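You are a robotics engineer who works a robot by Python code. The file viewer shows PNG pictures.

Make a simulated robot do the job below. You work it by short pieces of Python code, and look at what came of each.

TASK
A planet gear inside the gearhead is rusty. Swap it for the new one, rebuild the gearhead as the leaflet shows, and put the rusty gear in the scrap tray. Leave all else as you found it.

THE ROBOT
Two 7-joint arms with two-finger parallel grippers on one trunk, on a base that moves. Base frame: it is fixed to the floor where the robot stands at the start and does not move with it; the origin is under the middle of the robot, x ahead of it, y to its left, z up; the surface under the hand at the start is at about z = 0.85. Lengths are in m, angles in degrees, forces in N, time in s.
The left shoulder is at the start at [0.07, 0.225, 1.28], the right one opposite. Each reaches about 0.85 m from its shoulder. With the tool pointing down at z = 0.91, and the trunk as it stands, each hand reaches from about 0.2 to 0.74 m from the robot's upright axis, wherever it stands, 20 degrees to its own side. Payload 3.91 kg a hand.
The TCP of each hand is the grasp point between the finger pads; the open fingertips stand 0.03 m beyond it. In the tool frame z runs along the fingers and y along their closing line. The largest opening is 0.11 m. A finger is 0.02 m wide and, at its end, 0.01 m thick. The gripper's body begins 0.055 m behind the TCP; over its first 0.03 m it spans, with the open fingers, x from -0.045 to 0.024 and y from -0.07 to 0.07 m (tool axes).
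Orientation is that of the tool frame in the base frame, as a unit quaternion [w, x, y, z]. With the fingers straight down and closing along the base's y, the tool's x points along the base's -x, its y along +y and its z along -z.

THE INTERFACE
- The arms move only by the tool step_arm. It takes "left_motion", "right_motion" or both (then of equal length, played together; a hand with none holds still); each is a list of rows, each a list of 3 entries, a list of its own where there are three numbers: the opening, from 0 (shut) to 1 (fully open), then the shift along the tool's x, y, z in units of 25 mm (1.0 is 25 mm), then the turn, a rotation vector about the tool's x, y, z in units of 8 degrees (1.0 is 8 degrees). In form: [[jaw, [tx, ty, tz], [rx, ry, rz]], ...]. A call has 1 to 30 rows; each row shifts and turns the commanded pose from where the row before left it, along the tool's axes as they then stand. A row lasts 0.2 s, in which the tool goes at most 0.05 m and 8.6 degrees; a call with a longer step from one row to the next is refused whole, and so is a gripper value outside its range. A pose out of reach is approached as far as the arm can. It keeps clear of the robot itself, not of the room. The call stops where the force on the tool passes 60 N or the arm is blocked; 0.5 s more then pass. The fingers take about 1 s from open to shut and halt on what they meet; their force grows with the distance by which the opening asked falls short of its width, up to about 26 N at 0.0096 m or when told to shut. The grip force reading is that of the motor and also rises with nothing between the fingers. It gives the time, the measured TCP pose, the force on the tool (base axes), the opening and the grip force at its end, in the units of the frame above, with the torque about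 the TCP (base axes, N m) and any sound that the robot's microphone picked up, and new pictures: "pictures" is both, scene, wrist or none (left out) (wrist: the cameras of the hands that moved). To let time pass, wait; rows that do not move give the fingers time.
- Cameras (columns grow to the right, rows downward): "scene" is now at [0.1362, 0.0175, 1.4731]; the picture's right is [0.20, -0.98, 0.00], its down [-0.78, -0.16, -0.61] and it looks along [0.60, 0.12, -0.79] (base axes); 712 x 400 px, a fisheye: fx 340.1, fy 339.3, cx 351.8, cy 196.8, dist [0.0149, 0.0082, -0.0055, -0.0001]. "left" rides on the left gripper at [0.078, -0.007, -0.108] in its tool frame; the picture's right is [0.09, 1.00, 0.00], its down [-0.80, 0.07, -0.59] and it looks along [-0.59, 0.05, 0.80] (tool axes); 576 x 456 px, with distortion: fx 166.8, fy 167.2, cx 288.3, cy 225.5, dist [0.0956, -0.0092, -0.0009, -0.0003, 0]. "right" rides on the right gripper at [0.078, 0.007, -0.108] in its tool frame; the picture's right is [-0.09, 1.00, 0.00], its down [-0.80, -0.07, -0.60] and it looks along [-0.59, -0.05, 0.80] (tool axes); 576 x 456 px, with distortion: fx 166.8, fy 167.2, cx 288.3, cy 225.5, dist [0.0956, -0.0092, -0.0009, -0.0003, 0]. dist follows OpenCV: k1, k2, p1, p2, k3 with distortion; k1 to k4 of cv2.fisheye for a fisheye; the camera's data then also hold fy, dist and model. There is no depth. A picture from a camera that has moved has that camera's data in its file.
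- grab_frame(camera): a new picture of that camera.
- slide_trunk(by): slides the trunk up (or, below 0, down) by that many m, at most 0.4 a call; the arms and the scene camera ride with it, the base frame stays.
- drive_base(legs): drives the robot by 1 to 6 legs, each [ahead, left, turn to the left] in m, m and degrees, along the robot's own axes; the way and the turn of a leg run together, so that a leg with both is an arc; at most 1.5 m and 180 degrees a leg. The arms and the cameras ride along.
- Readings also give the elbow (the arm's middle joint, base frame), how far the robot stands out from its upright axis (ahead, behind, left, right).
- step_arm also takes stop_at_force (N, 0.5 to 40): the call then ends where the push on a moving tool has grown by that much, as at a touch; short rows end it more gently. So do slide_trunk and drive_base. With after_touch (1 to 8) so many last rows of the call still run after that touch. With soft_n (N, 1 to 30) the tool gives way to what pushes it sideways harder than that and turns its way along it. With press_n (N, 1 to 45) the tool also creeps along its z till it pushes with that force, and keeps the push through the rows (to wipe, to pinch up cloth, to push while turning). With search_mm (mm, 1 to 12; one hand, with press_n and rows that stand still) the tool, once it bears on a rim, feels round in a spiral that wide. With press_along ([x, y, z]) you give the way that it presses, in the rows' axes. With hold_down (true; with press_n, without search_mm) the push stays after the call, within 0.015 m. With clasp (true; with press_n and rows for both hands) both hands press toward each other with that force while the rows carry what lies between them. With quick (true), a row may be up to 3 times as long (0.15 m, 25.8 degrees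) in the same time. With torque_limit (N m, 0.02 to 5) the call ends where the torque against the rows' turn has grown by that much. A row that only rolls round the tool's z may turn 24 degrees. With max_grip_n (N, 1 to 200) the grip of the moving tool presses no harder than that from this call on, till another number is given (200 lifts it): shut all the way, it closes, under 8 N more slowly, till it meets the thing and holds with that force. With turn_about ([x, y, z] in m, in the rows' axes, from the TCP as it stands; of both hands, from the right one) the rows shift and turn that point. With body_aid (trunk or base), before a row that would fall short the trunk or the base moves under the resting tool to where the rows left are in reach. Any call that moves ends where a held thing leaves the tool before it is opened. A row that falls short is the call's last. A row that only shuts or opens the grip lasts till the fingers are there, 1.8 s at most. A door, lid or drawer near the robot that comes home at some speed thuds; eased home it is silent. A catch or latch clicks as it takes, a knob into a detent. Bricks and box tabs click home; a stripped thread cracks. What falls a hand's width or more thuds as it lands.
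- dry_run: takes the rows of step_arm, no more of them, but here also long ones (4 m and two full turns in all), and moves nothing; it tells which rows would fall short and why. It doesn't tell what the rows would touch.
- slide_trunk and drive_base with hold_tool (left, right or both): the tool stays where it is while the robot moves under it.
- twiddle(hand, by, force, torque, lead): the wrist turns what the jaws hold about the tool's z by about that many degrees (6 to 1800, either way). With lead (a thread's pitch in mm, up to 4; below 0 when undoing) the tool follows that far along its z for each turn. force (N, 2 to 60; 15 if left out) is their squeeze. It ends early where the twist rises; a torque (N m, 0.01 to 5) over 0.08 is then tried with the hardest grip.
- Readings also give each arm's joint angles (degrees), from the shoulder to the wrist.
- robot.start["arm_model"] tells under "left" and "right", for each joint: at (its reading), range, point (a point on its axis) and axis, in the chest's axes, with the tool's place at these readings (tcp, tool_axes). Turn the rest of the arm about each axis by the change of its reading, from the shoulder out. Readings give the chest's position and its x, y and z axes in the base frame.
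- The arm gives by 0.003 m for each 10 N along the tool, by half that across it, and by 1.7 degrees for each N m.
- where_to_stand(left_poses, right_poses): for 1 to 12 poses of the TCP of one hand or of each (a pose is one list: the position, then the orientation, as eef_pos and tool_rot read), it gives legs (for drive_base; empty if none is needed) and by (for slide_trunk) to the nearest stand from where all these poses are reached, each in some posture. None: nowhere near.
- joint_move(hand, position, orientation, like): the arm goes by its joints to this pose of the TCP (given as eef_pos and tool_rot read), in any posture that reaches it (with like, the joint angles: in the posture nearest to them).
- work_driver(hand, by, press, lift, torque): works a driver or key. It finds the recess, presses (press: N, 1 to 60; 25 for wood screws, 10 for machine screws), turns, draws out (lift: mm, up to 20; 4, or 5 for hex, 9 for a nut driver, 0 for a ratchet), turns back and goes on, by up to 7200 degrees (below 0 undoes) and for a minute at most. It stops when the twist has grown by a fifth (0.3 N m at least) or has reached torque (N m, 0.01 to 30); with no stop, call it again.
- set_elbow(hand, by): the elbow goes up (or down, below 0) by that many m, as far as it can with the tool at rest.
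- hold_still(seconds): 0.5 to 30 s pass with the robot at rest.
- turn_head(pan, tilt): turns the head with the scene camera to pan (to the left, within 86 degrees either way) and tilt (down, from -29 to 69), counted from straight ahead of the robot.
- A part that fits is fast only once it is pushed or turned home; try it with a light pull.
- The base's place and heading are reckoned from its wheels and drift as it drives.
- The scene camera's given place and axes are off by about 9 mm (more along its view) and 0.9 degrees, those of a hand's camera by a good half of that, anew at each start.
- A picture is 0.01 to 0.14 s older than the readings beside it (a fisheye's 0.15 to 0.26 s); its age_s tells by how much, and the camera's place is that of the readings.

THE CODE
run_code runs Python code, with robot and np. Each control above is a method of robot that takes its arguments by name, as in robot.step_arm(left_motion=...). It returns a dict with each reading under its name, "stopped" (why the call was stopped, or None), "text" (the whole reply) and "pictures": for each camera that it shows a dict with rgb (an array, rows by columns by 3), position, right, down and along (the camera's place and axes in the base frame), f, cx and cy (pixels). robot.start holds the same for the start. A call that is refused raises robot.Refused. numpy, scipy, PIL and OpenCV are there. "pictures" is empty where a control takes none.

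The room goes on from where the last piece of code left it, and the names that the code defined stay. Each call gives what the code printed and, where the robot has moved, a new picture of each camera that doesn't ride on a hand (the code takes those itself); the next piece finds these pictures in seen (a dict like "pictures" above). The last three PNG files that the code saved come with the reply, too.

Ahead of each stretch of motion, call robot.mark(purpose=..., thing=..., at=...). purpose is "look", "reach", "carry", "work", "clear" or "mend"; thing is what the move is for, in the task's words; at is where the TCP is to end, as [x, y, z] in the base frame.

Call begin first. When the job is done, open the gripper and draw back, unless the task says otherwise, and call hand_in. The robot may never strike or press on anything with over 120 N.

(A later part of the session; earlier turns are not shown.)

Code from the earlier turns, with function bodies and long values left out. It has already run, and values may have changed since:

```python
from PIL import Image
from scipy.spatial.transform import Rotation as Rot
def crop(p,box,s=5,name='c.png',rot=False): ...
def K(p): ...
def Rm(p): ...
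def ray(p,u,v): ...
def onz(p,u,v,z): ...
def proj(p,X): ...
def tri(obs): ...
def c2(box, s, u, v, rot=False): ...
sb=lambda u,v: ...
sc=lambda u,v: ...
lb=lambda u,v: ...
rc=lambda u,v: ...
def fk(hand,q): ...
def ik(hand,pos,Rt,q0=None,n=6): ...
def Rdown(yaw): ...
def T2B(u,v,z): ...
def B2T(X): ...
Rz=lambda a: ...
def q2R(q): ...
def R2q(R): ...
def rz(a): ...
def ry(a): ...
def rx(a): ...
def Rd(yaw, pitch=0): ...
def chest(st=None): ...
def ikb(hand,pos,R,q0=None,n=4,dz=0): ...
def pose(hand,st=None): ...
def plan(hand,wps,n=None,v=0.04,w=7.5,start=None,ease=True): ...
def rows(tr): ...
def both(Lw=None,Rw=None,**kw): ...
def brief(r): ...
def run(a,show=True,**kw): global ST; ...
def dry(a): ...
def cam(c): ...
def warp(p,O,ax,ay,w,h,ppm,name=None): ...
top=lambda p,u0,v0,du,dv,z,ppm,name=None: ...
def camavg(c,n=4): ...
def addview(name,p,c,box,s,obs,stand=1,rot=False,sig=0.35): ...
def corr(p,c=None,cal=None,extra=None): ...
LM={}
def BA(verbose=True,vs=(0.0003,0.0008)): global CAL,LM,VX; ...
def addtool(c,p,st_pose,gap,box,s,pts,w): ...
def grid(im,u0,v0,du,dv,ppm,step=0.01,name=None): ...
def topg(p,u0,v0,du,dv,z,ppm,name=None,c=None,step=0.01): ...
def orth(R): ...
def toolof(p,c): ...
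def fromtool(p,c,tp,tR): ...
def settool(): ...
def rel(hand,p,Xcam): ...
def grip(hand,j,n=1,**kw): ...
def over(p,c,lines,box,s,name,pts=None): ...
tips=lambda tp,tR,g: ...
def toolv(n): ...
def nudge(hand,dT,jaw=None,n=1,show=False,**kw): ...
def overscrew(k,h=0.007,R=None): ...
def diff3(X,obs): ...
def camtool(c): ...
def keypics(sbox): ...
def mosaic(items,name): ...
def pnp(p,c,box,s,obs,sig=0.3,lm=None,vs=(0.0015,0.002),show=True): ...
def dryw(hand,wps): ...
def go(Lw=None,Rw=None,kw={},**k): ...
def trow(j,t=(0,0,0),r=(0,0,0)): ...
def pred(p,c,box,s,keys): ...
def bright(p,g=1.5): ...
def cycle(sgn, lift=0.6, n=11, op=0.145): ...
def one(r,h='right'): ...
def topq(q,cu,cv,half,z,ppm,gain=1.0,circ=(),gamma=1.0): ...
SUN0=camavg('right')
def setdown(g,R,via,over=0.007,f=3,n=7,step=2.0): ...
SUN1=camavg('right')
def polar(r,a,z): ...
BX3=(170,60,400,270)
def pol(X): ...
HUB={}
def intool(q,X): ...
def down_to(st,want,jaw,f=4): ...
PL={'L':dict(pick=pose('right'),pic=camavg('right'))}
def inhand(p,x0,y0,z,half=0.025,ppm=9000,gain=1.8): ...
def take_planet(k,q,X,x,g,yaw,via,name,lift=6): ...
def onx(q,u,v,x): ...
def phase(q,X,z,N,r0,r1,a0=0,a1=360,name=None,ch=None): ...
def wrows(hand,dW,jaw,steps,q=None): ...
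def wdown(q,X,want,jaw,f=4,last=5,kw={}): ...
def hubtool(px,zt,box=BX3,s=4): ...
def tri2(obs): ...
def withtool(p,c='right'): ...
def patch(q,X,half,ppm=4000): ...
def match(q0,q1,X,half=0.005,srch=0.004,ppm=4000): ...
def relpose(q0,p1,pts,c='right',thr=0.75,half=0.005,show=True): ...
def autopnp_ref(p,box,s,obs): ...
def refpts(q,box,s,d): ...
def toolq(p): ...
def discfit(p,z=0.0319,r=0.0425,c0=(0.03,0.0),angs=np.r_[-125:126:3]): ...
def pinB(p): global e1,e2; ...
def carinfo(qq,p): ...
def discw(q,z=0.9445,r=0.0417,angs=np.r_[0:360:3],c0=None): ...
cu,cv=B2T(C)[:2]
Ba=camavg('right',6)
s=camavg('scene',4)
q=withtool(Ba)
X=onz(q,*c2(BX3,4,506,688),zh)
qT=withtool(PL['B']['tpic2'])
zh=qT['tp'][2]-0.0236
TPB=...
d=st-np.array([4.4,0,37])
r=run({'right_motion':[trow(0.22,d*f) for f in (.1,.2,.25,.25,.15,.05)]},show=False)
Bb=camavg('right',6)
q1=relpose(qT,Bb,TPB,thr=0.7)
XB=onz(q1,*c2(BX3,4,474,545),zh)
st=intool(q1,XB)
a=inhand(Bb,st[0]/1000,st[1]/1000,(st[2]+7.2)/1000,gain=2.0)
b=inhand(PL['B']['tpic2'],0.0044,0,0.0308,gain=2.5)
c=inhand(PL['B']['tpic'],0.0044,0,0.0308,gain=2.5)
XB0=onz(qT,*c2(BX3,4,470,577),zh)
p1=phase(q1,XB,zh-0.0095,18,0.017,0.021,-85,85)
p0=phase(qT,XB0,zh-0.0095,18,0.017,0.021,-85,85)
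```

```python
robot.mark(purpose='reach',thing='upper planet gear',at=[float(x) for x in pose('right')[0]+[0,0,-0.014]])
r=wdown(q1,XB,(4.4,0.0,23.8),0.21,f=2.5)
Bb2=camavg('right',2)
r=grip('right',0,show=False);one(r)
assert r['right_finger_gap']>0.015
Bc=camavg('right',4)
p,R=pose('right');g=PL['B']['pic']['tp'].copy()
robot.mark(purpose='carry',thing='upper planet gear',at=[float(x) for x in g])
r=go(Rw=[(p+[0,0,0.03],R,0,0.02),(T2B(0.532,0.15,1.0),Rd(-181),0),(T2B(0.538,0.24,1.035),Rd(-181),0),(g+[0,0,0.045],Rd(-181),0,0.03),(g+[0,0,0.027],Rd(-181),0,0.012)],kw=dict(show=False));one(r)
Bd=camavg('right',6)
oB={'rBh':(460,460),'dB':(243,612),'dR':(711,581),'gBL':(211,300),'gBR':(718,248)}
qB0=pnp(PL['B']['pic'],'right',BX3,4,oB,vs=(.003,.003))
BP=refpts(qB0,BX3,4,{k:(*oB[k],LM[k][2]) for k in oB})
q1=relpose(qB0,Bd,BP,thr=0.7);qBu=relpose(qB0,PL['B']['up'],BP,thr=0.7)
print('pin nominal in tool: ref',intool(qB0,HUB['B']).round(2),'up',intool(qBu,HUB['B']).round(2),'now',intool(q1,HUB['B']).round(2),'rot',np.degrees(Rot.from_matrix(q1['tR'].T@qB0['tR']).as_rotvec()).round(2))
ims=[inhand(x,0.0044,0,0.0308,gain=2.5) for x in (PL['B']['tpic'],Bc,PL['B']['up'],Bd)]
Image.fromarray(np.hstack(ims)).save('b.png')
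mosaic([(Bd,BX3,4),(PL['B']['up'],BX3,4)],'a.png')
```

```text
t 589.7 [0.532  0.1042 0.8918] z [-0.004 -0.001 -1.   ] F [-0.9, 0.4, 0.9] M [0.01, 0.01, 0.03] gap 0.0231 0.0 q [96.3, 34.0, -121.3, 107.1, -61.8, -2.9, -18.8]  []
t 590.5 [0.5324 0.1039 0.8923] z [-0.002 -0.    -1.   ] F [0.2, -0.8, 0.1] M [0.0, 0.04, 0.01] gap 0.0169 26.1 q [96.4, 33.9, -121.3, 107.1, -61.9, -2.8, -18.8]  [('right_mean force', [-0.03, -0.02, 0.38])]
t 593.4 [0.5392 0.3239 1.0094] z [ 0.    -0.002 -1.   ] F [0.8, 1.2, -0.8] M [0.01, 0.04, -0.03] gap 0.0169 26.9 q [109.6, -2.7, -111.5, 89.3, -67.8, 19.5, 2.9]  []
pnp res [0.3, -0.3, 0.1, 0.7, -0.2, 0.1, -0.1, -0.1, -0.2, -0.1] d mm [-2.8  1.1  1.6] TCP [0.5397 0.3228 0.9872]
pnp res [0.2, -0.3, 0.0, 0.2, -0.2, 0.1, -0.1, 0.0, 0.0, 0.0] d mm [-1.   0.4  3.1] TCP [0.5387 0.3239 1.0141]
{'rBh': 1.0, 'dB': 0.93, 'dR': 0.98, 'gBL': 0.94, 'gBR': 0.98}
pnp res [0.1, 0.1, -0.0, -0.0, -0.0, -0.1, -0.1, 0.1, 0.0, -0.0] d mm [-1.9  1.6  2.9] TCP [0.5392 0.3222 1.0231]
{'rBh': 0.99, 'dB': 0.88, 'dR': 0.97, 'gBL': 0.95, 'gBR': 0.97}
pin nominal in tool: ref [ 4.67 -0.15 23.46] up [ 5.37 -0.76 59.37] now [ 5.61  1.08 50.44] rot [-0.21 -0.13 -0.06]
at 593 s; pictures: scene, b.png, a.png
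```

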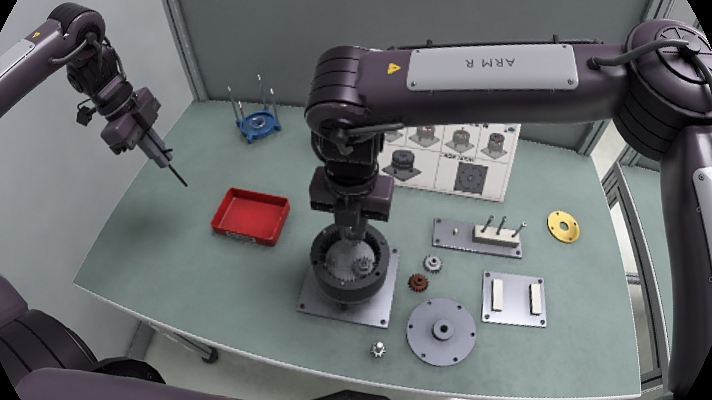

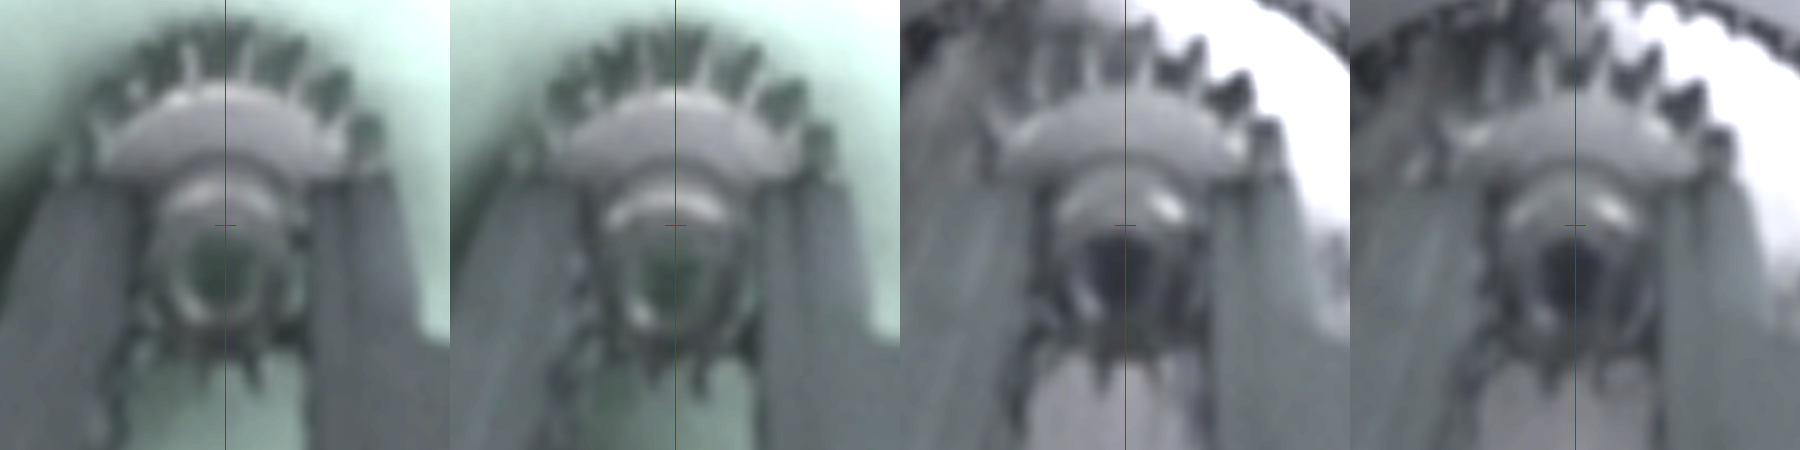

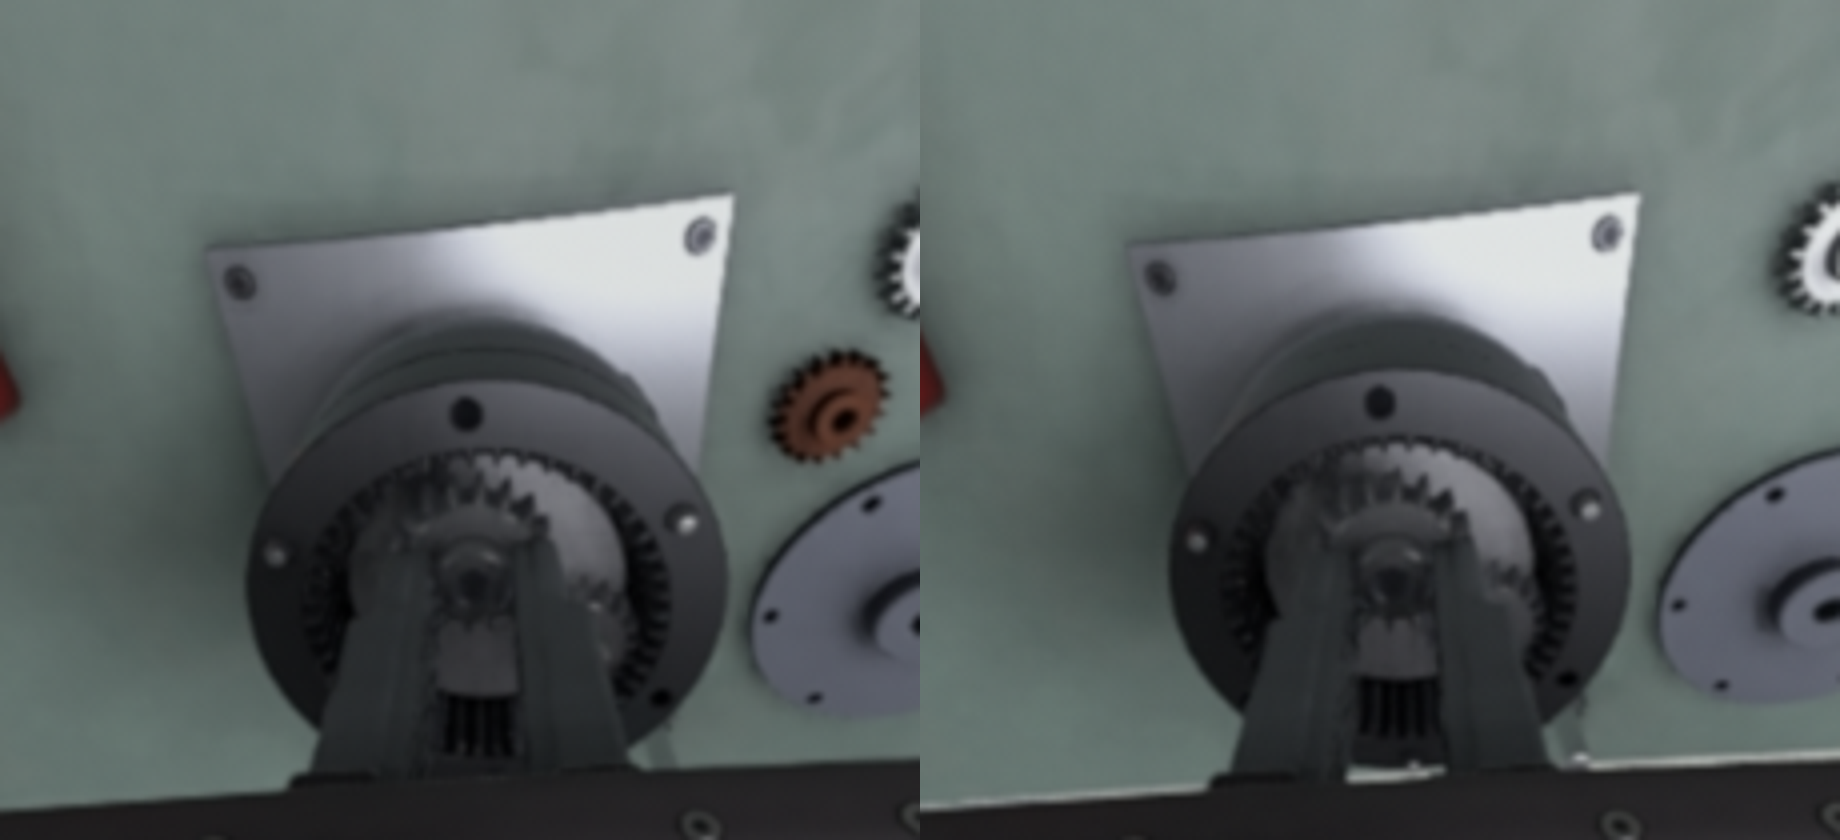

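```python
rw=[trow(0,(1.4,1.2,3),(0,0,-1.2))]+[trow(0,(0,0,3.6))]*5+[trow(0,(0,0,2))]*5
r=run({'right_motion':rw},stop_at_force=5,turn_about=[0.004,0,0.03],show=False);one(r)
Be=camavg('right',6);q1=relpose(qB0,Be,BP,thr=0.7)
print('pin nominal in tool',intool(q1,HUB['B']).round(2))
mosaic([(Be,BX3,4),(PL['B']['pic'],BX3,4)],'a.png')
mosaic([(PL['L']['pic'],BX3,4),(PL['L']['tpic2'],BX3,4)],'b.png')
```

```text
t 596.0 [0.5422 0.3223 0.9835] z [ 0.003 -0.004 -1.   ] F [-0.1, -1.0, -0.4] M [0.0, 0.03, 0.01] gap 0.0169 26.5 q [106.8, -3.4, -113.7, 88.0, -65.9, 17.3, 1.3] stopped in row 11 (right hand): the force on the tool changed by as much as was asked; the commanded pose now lies on the row's line, as far along as the tool got []
pnp res [0.1, -0.3, 0.1, 0.0, -0.1, 0.2, -0.1, 0.1, -0.0, -0.1] d mm [-0.6  0.8  2.2] TCP [0.5408 0.3223 0.9874]
{'rBh': 1.0, 'dB': 0.97, 'dR': 0.98, 'gBL': 0.98, 'gBR': 0.97}
pin nominal in tool [ 3.56 -0.52 23.67]
at 596 s; pictures: scene, a.png, b.png
```

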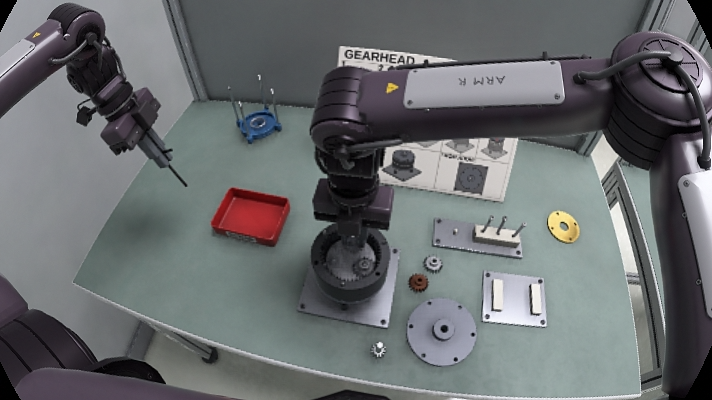

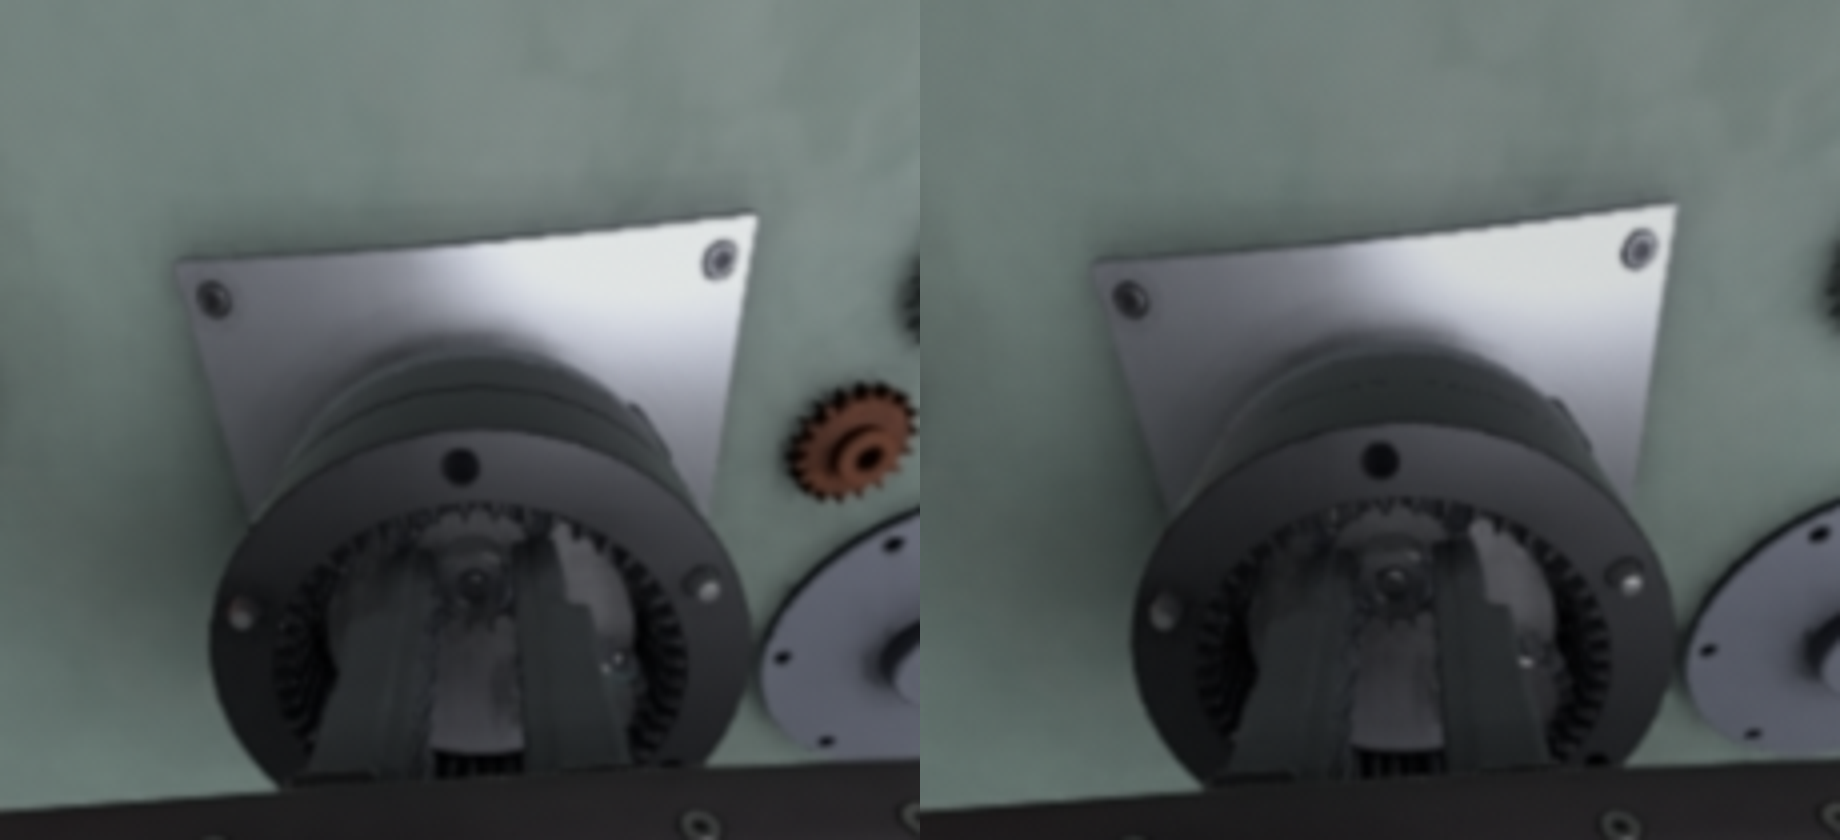

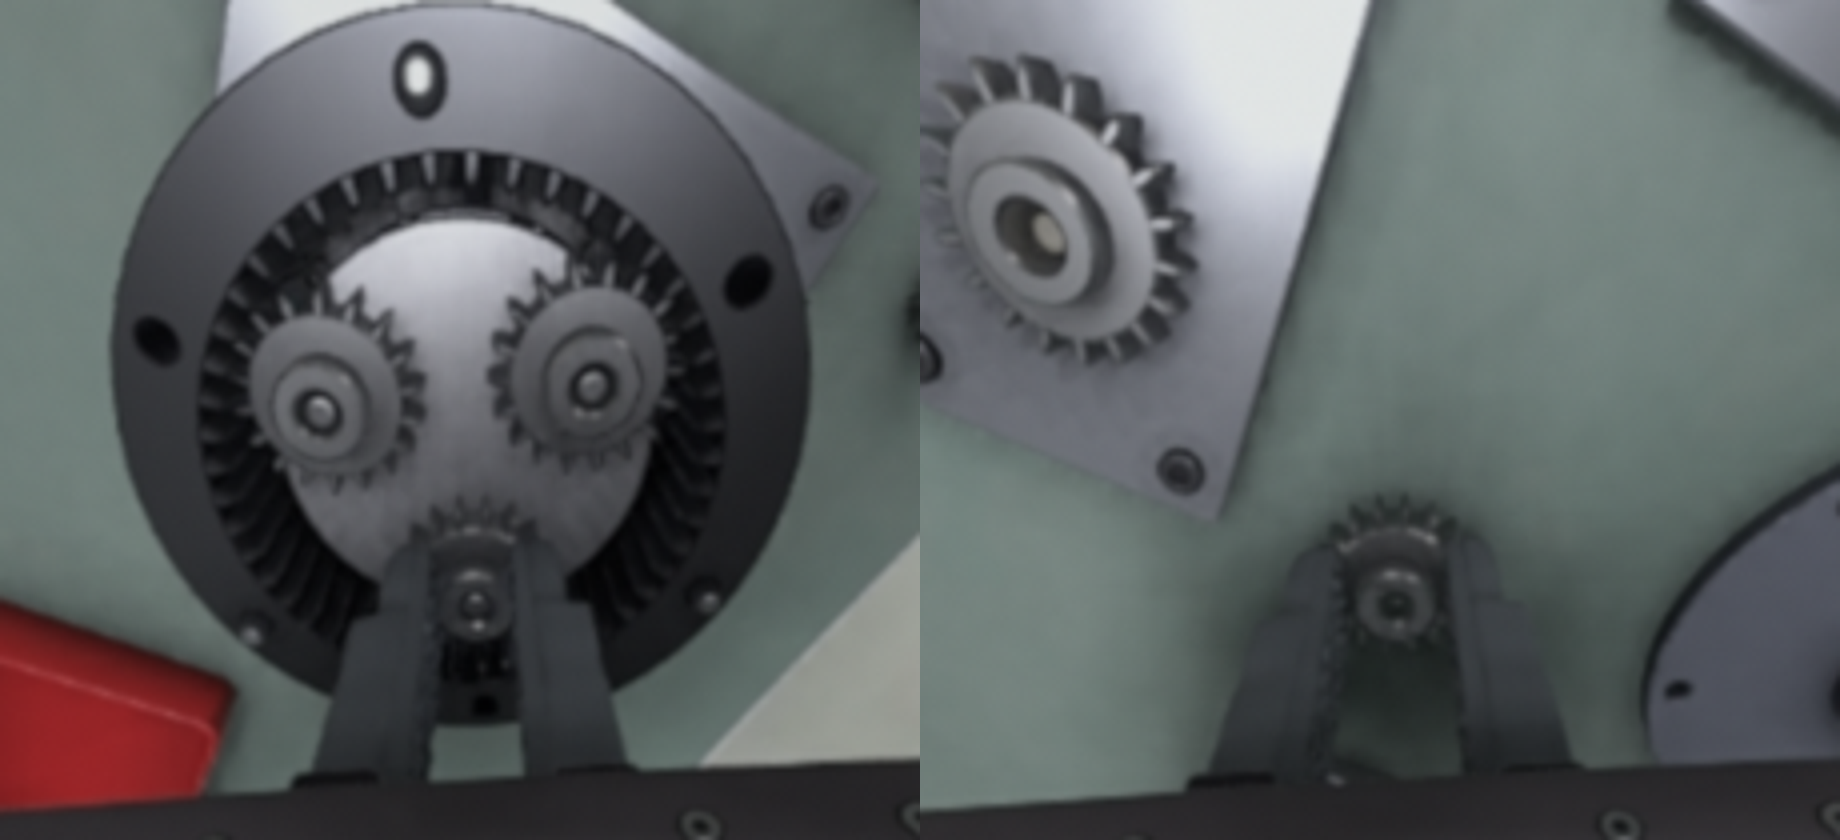

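```python
p,R=pose('right')
robot.mark(purpose='clear',thing='upper planet gear',at=[float(x) for x in p+[0,0,0.03]])
r=run({'right_motion':[trow(0.21),trow(0.21,(0,0,-4)),trow(0.21,(0,0,-10))]},show=False)
g=PL['L']['tpic']['tp'].copy()
robot.mark(purpose='reach',thing='upper planet gear',at=[float(x) for x in g])
r=go(Rw=[(p+[0,0,0.042],R,0.21),(T2B(0.57,0.215,1.02),Rd(-220),0.22),(g+[0,0,0.06],Rd(-241.3),0.22),(g+[0,0,0.014],Rd(-241.3),0.22,0.015)],kw=dict(show=False));one(r)
La=camavg('right',6)
qT=withtool(PL['L']['tpic2']);zh=qT['tp'][2]-0.0236
TP=refpts(qT,BX3,4,{'rFL':(260,470,LM['rFL'][2]),'cor':(297,518,0.858),'lid':(758,690,0.859),'self':(477,604,zh)})
q1=relpose(qT,La,TP,thr=0.7)
print(intool(q1,TP['self']).round(2),intool(qT,TP['self']).round(2),'rot',np.degrees(Rot.from_matrix(q1['tR'].T@qT['tR']).as_rotvec()).round(2))
mosaic([(La,BX3,4),(PL['L']['tpic2'],BX3,4)],'a.png')
```

```text
t 600.7 [0.5756 0.1658 0.9071] z [-0.003 -0.003 -1.   ] F [0.6, 0.5, -0.7] M [-0.02, -0.02, 0.02] gap 0.0249 0.1 q [97.9, 20.2, -120.4, 94.8, -62.0, 5.0, 45.0]  []
pnp res [0.1, -0.1, -0.2, 0.5, -0.0, -0.0, 0.2, -0.1] d mm [0.8 0.5 0.8] TCP [0.577  0.1664 0.9092]
{'rFL': 0.97, 'cor': 0.96, 'lid': 0.98, 'self': 0.93}
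[-2.73  1.72 37.91] [-2.04  0.2  23.61] rot [ 0.05 -0.3  -0.06]
at 601 s; pictures: scene, a.png
```

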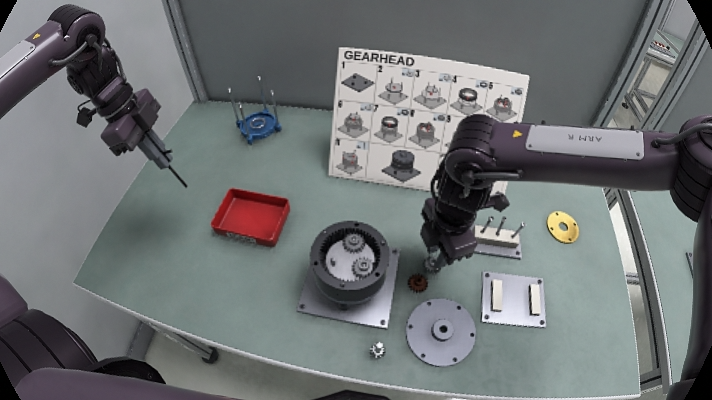

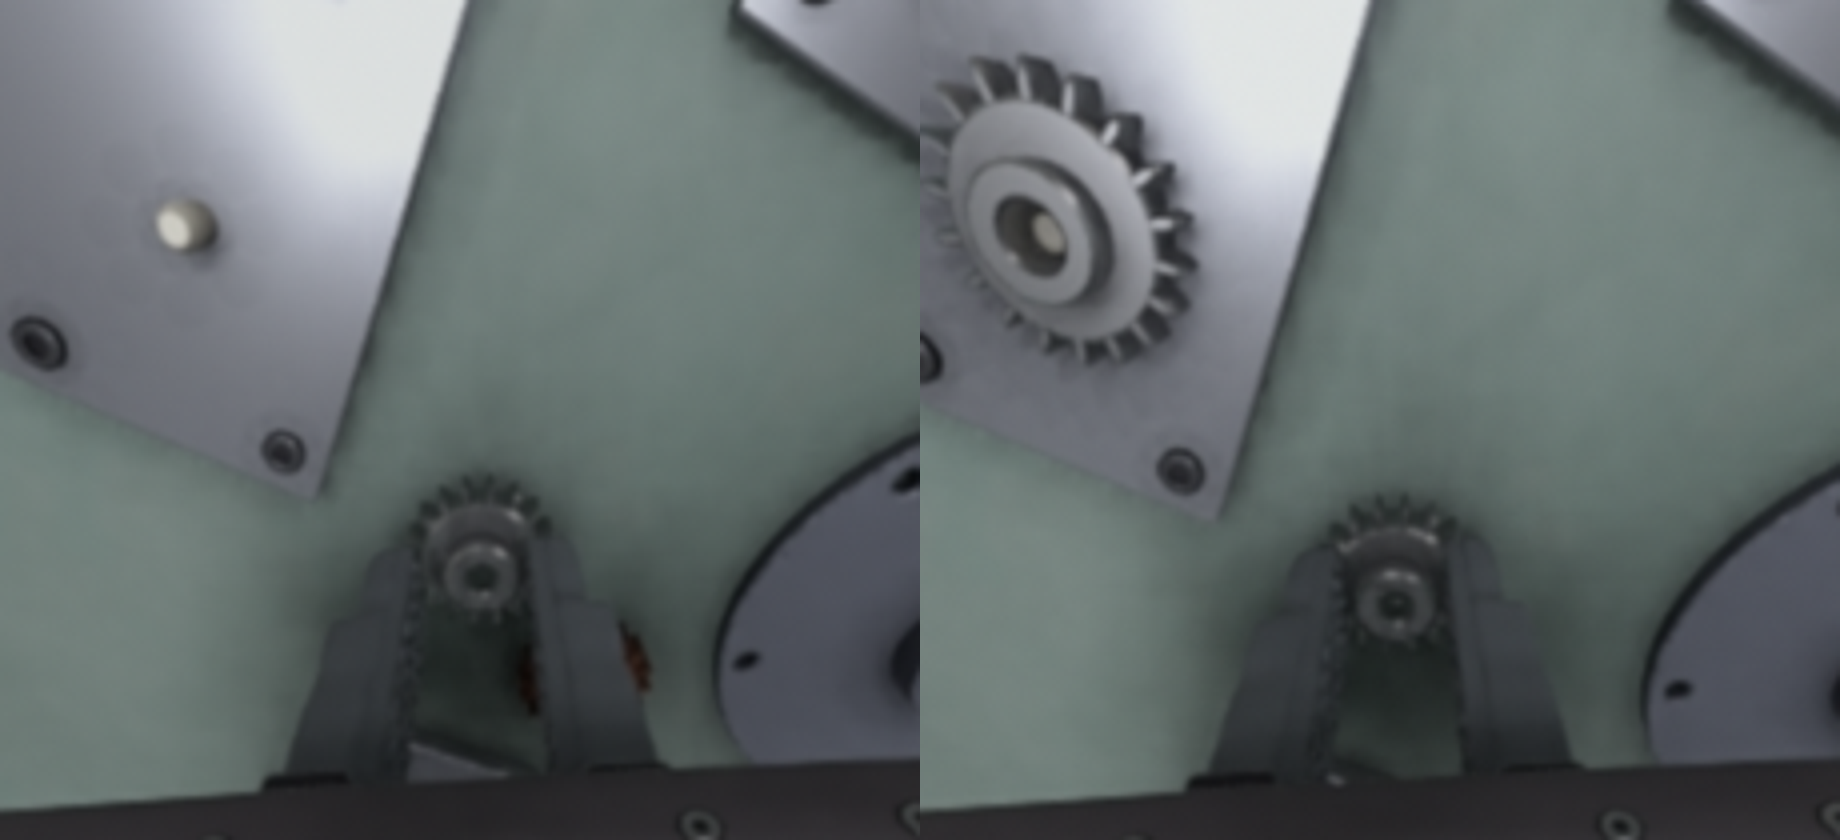

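```python
r=wdown(q1,TP['self'],(-2.9,0.2,23.8),0.21,f=2.5)
r=grip('right',0,show=False);one(r)
assert r['right_finger_gap']>0.015
Lb=camavg('right',4)
p,R=pose('right');g=PL['L']['pic']['tp'].copy()
robot.mark(purpose='carry',thing='upper planet gear',at=[float(x) for x in g])
r=go(Rw=[(p+[0,0,0.03],R,0,0.02),(T2B(0.57,0.185,1.0),Rd(-241.3),0),(T2B(0.54,0.265,1.035),Rd(-241.3),0),(g+[0,0,0.045],Rd(-241.3),0,0.03),(g+[0,0,0.027],Rd(-241.3),0,0.012)],kw=dict(show=False));one(r)
Lc=camavg('right',6)
oL={'rBh':(156,341),'rFh':(748,281),'dB':(252,634),'dF':(708,601),'dR':(419,77),'gFR':(828,207)}
qL0=pnp(PL['L']['pic'],'right',BX3,4,oL,vs=(.003,.003))
LPP=refpts(qL0,BX3,4,{k:(*oL[k],LM[k][2]) for k in oL})
q1=relpose(qL0,Lc,LPP,thr=0.7)
print('pin nominal in tool: ref',intool(qL0,HUB['L']).round(2),'now',intool(q1,HUB['L']).round(2),'rot',np.degrees(Rot.from_matrix(q1['tR'].T@qL0['tR']).as_rotvec()).round(2))
for k in 'BF':
    Y,s=match(qL0,q1,HUB[k],0.006);print(k,(B2T(Y-HUB[k])*1000).round(2),s)
ims=[inhand(x,-0.0027,0,0.0308,gain=2.5) for x in (PL['L']['tpic'],Lb,PL['L']['up'],Lc)]
Image.fromarray(np.hstack(ims)).save('b.png')
mosaic([(Lc,BX3,4),(PL['L']['up'],BX3,4)],'a.png')
```

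```text
t 602.2 [0.5747 0.1652 0.8923] z [ 0.002 -0.001 -1.   ] F [0.4, -0.3, 0.1] M [-0.02, -0.02, -0.04] gap 0.0235 0.1 q [96.3, 20.2, -121.1, 94.2, -60.6, 3.5, 44.4]  []
t 603.0 [0.5751 0.165  0.8926] z [ 0.001 -0.003 -1.   ] F [-0.9, -0.1, -0.1] M [0.01, -0.04, -0.03] gap 0.0162 26.1 q [96.3, 20.1, -121.1, 94.1, -60.7, 3.6, 44.4]  [('right_mean force', [-0.01, 0.21, 0.11])]
t 605.9 [0.5009 0.3482 1.0119] z [-0.001  0.004 -1.   ] F [0.7, -0.4, -0.1] M [0.01, 0.03, -0.01] gap 0.0162 26.2 q [107.3, -5.2, -106.8, 92.1, -70.6, 16.3, 68.7]  []
pnp res [0.4, 0.0, 0.0, -0.4, 0.1, 0.3, -0.2, 0.3, -0.2, -0.2, -0.2, 0.2] d mm [-1.2  0.7  0.2] TCP [0.5005 0.348  0.9869]
pnp res [-0.2, -0.2, -0.0, -0.2, 0.3, 0.4, -0.2, -0.0, 0.1, 0.1, 0.0, 0.1] d mm [-1.1  1.2  0.5] TCP [0.5007 0.3487 1.015 ]
{'rBh': 0.99, 'rFh': 1.0, 'dB': 0.96, 'dF': 0.86, 'dR': 0.99, 'gFR': 0.96}
pin nominal in tool: ref [-1.85 -0.06 23.21] now [-0.95  0.5  51.27] rot [ 0.14  0.41 -0.17]
B [ 0.04 -0.58  0.  ] 0.9723118
F [-0.05 -0.15  0.  ] 0.9572081
at 606 s; pictures: scene, b.png, a.png
```

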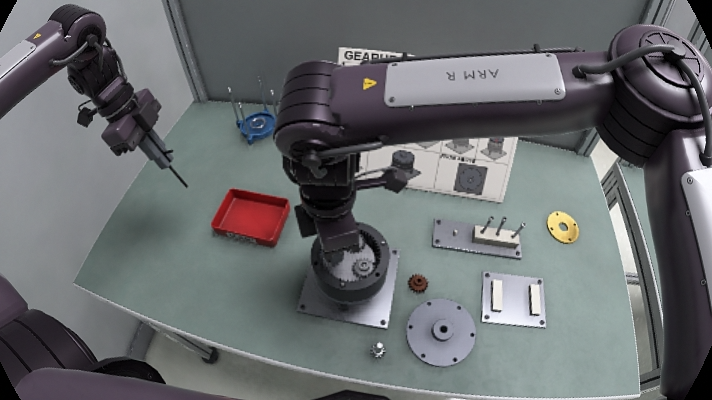

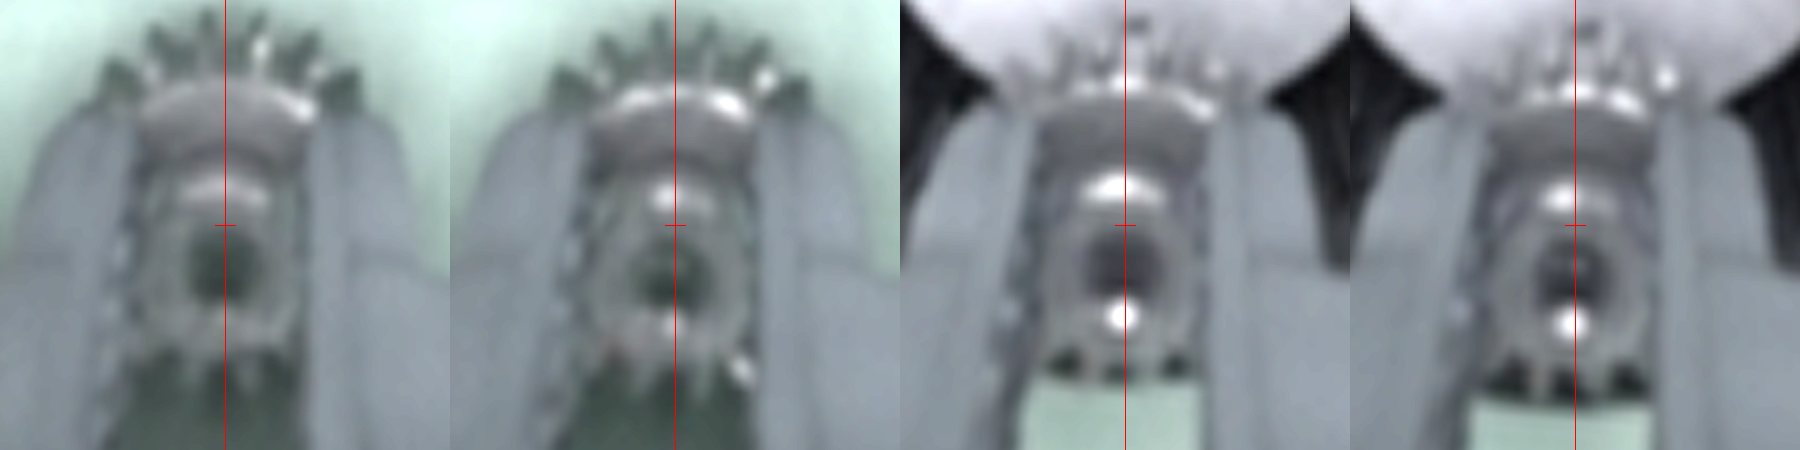

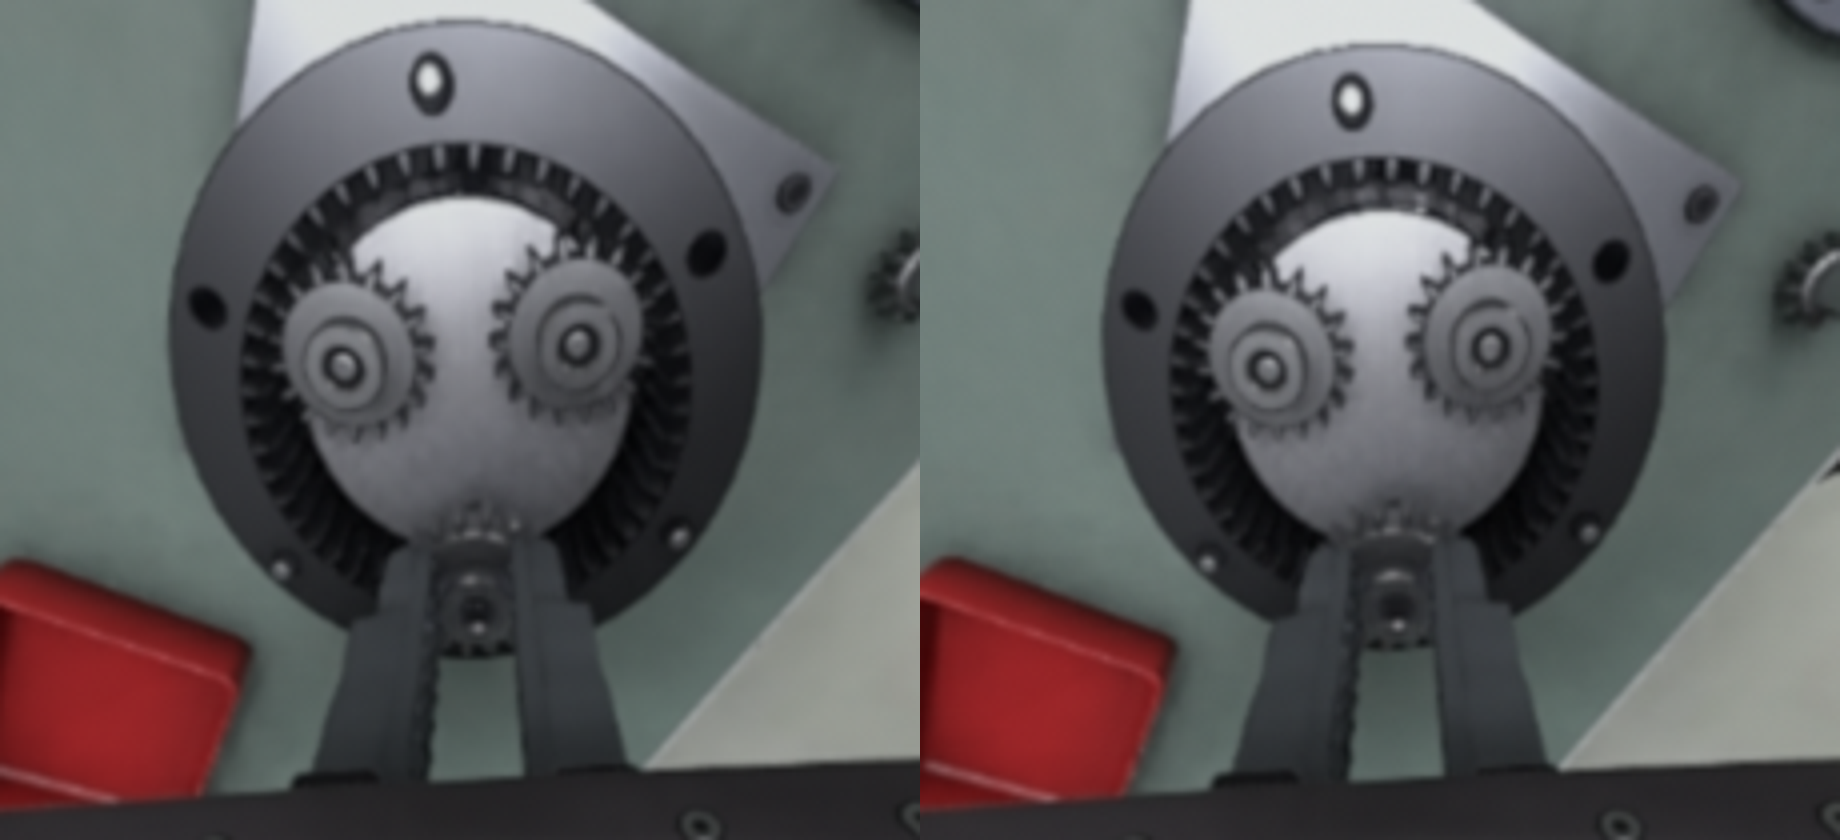

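```python
rw=[trow(0,(1.6,0.45,3))]+[trow(0,(0,0,3.8))]*5+[trow(0,(0,0,2))]*5
r=run({'right_motion':rw},stop_at_force=5,show=False);one(r)
Ld=camavg('right',6);q1=relpose(qL0,Ld,LPP,thr=0.7)
print('pin nominal in tool',intool(q1,HUB['L']).round(2))
mosaic([(Ld,BX3,4),(PL['L']['pic'],BX3,4)],'a.png')
mosaic([(SUN0,BX3,4),(SUN1,BX3,4)],'b.png')
for n in ['SUN0','SUN1','SUN2','LID0','LID1','LID2']:
    if n in globals(): print(n,B2T(globals()[n]['tp']).round(4),round(np.degrees(np.arctan2(*B2T(globals()[n]['tR'][:,0])[1::-1])),1))
```

```text
t 608.5 [0.5005 0.3455 0.9832] z [-0.001  0.003 -1.   ] F [0.7, 0.3, -0.4] M [-0.06, 0.01, -0.02] gap 0.0162 25.7 q [105.0, -5.9, -110.0, 91.6, -67.8, 14.1, 68.7] stopped in row 11 (right hand): the force on the tool changed by as much as was asked; the commanded pose now lies on the row's line, as far along as the tool got []
pnp res [-0.3, -0.3, -0.1, 0.0, 0.2, 0.3, 0.1, -0.2, 0.1, 0.1, 0.1, 0.1] d mm [-1.3  2.2  2.1] TCP [0.5007 0.3469 0.9872]
{'rBh': 1.0, 'rFh': 1.0, 'dB': 0.99, 'dF': 0.98, 'dR': 0.98, 'gFR': 0.98}
pin nominal in tool [-2.71 -0.45 23.55]
SUN0 [0.5169 0.3225 1.0017] 0.1
SUN1 [0.3844 0.2497 0.9114] -59.9
LID0 [0.5143 0.3258 1.0023] 59.4
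LID1 [0.4376 0.1415 0.8891] 30.3
LID2 [0.4378 0.1424 0.8891] 30.3
at 609 s; pictures: scene, a.png, b.png
```

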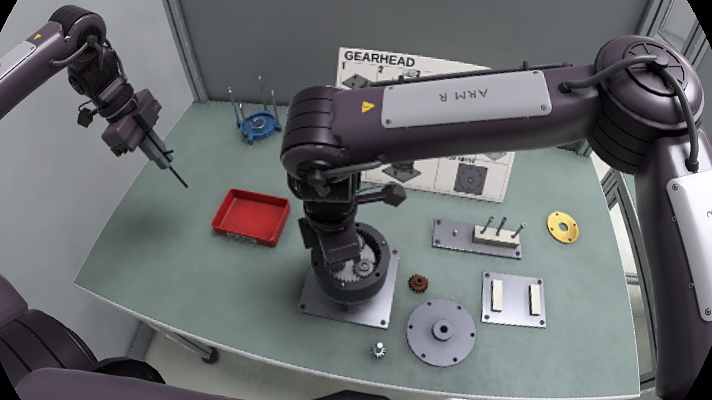

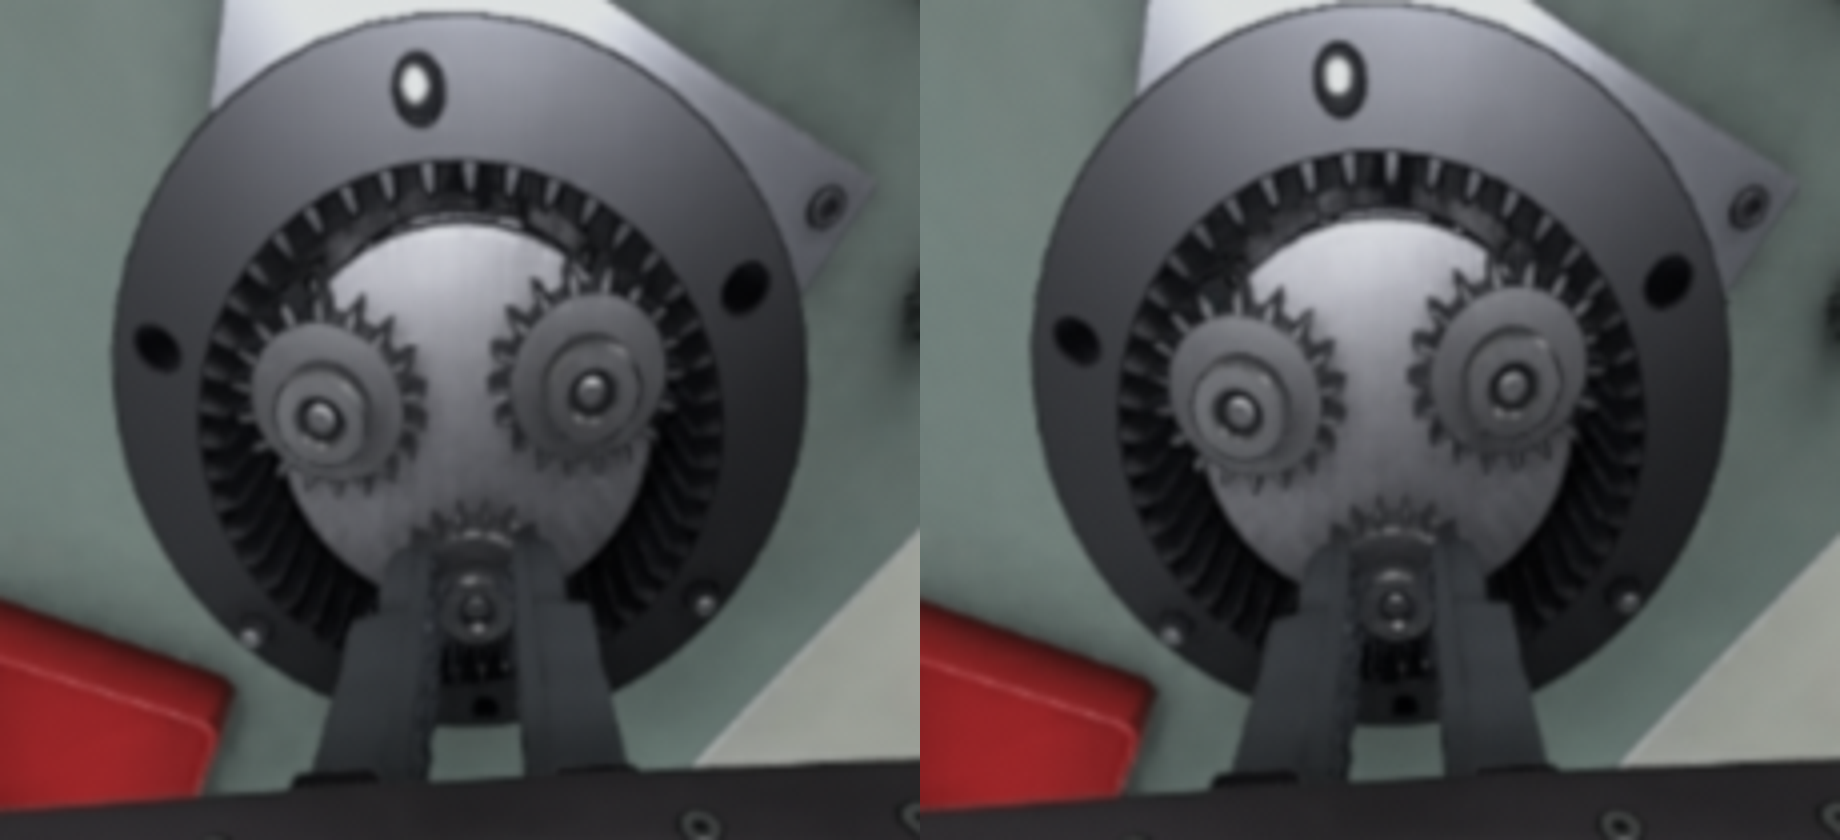

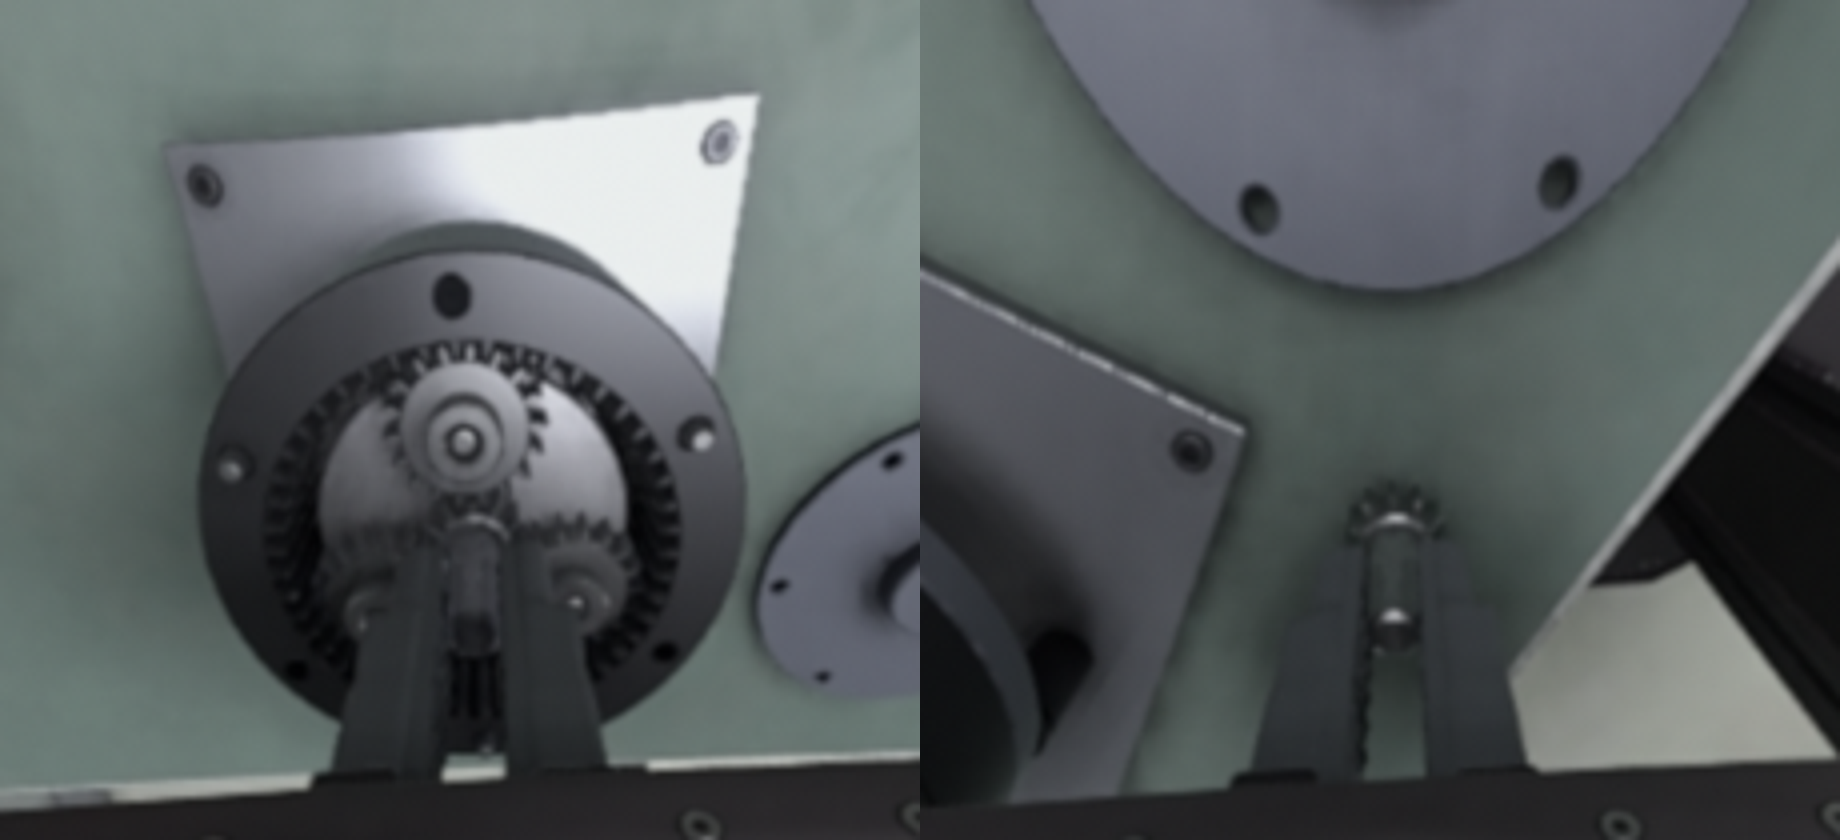

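```python
p,R=pose('right')
robot.mark(purpose='clear',thing='upper planet gear',at=[float(x) for x in p+[0,0,0.035]])
r=run({'right_motion':[trow(0.21),trow(0.21,(0,0,-4)),trow(0.21,(0,0,-10)),trow(0.21,(0,0,-14)),trow(0.21,(0,0,-8))]},show=False)
UP3=camavg('right',6);qU3=relpose(qL0,UP3,LPP,thr=0.7)
g=SUN1['tp'].copy()
robot.mark(purpose='reach',thing='sun shaft',at=[float(x) for x in g])
r=go(Rw=[(T2B(0.47,0.322,1.03),Rd(-241),0.21),(T2B(0.40,0.262,1.015),Rd(-240),0.21),(g+[0,0,0.06],Rd(-240),0.21),(g+[0,0,0.027],Rd(-240),0.21,0.015)],kw=dict(show=False));one(r)
Sa=camavg('right',6)
qT=withtool(SUN1);zs=qT['tp'][2]-0.010
TP=refpts(qT,BX3,4,{'gFR':(271,452,LM['gFR'][2]),'lid1':(340,209,0.859),'lid2':(639,182,0.859),'cor':(324,432,0.861)})
q1=relpose(qT,Sa,TP,thr=0.7)
XS=onz(qT,*c2(BX3,4,474,633),zs)
print(intool(q1,XS).round(2),intool(qT,XS).round(2),'rot',np.degrees(Rot.from_matrix(q1['tR'].T@qT['tR']).as_rotvec()).round(2))
cir=lambda X,r,dz:[X+[r*np.cos(a),r*np.sin(a),dz] for a in np.linspace(0,2*np.pi,60)]
bx=(255,160,325,235)
i1=over(dict(q1),None,[cir(XS,.006,0),cir(XS,.014,-.050)],bx,11,None);i0=over(dict(qT),None,[cir(XS,.006,0),cir(XS,.014,-.050)],bx,11,None)
Image.fromarray(np.clip(np.hstack([i1,i0])*1.7,0,255).astype(np.uint8)).save('a.png')
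Image.fromarray(topq(qU3,cu,cv,0.055,0.9555,9000,1.6,[0.014])).save('b.png')
```

```text
pnp res [-0.3, -0.2, 0.0, -0.0, 0.3, 0.4, -0.1, -0.2, 0.1, 0.1, 0.1, 0.1] d mm [-2.   0.4  0.7] TCP [0.5009 0.347  1.0229]
{'rBh': 1.0, 'rFh': 0.99, 'dB': 0.95, 'dF': 0.91, 'dR': 0.98, 'gFR': 0.96}
t 612.4 [0.3847 0.2496 0.9389] z [ 0.003  0.001 -1.   ] F [-0.8, -0.6, 0.0] M [0.0, -0.02, 0.0] gap 0.0231 0.0 q [101.7, 6.6, -114.5, 123.7, -64.3, -2.9, 83.6]  []
pnp res [-0.0, 0.0, -0.1, -0.1, -0.1, 0.0, 0.2, 0.0] d mm [ 0.3  1.  -1.4] TCP [0.3865 0.2488 0.9394]
{'gFR': 0.97, 'lid1': 0.99, 'lid2': 0.99, 'cor': 0.98}
[-2.24 -0.96 37.76] [-0.94 -0.38 10.  ] rot [-0.35  0.08 -0.22]
at 612 s; pictures: scene, a.png, b.png
```

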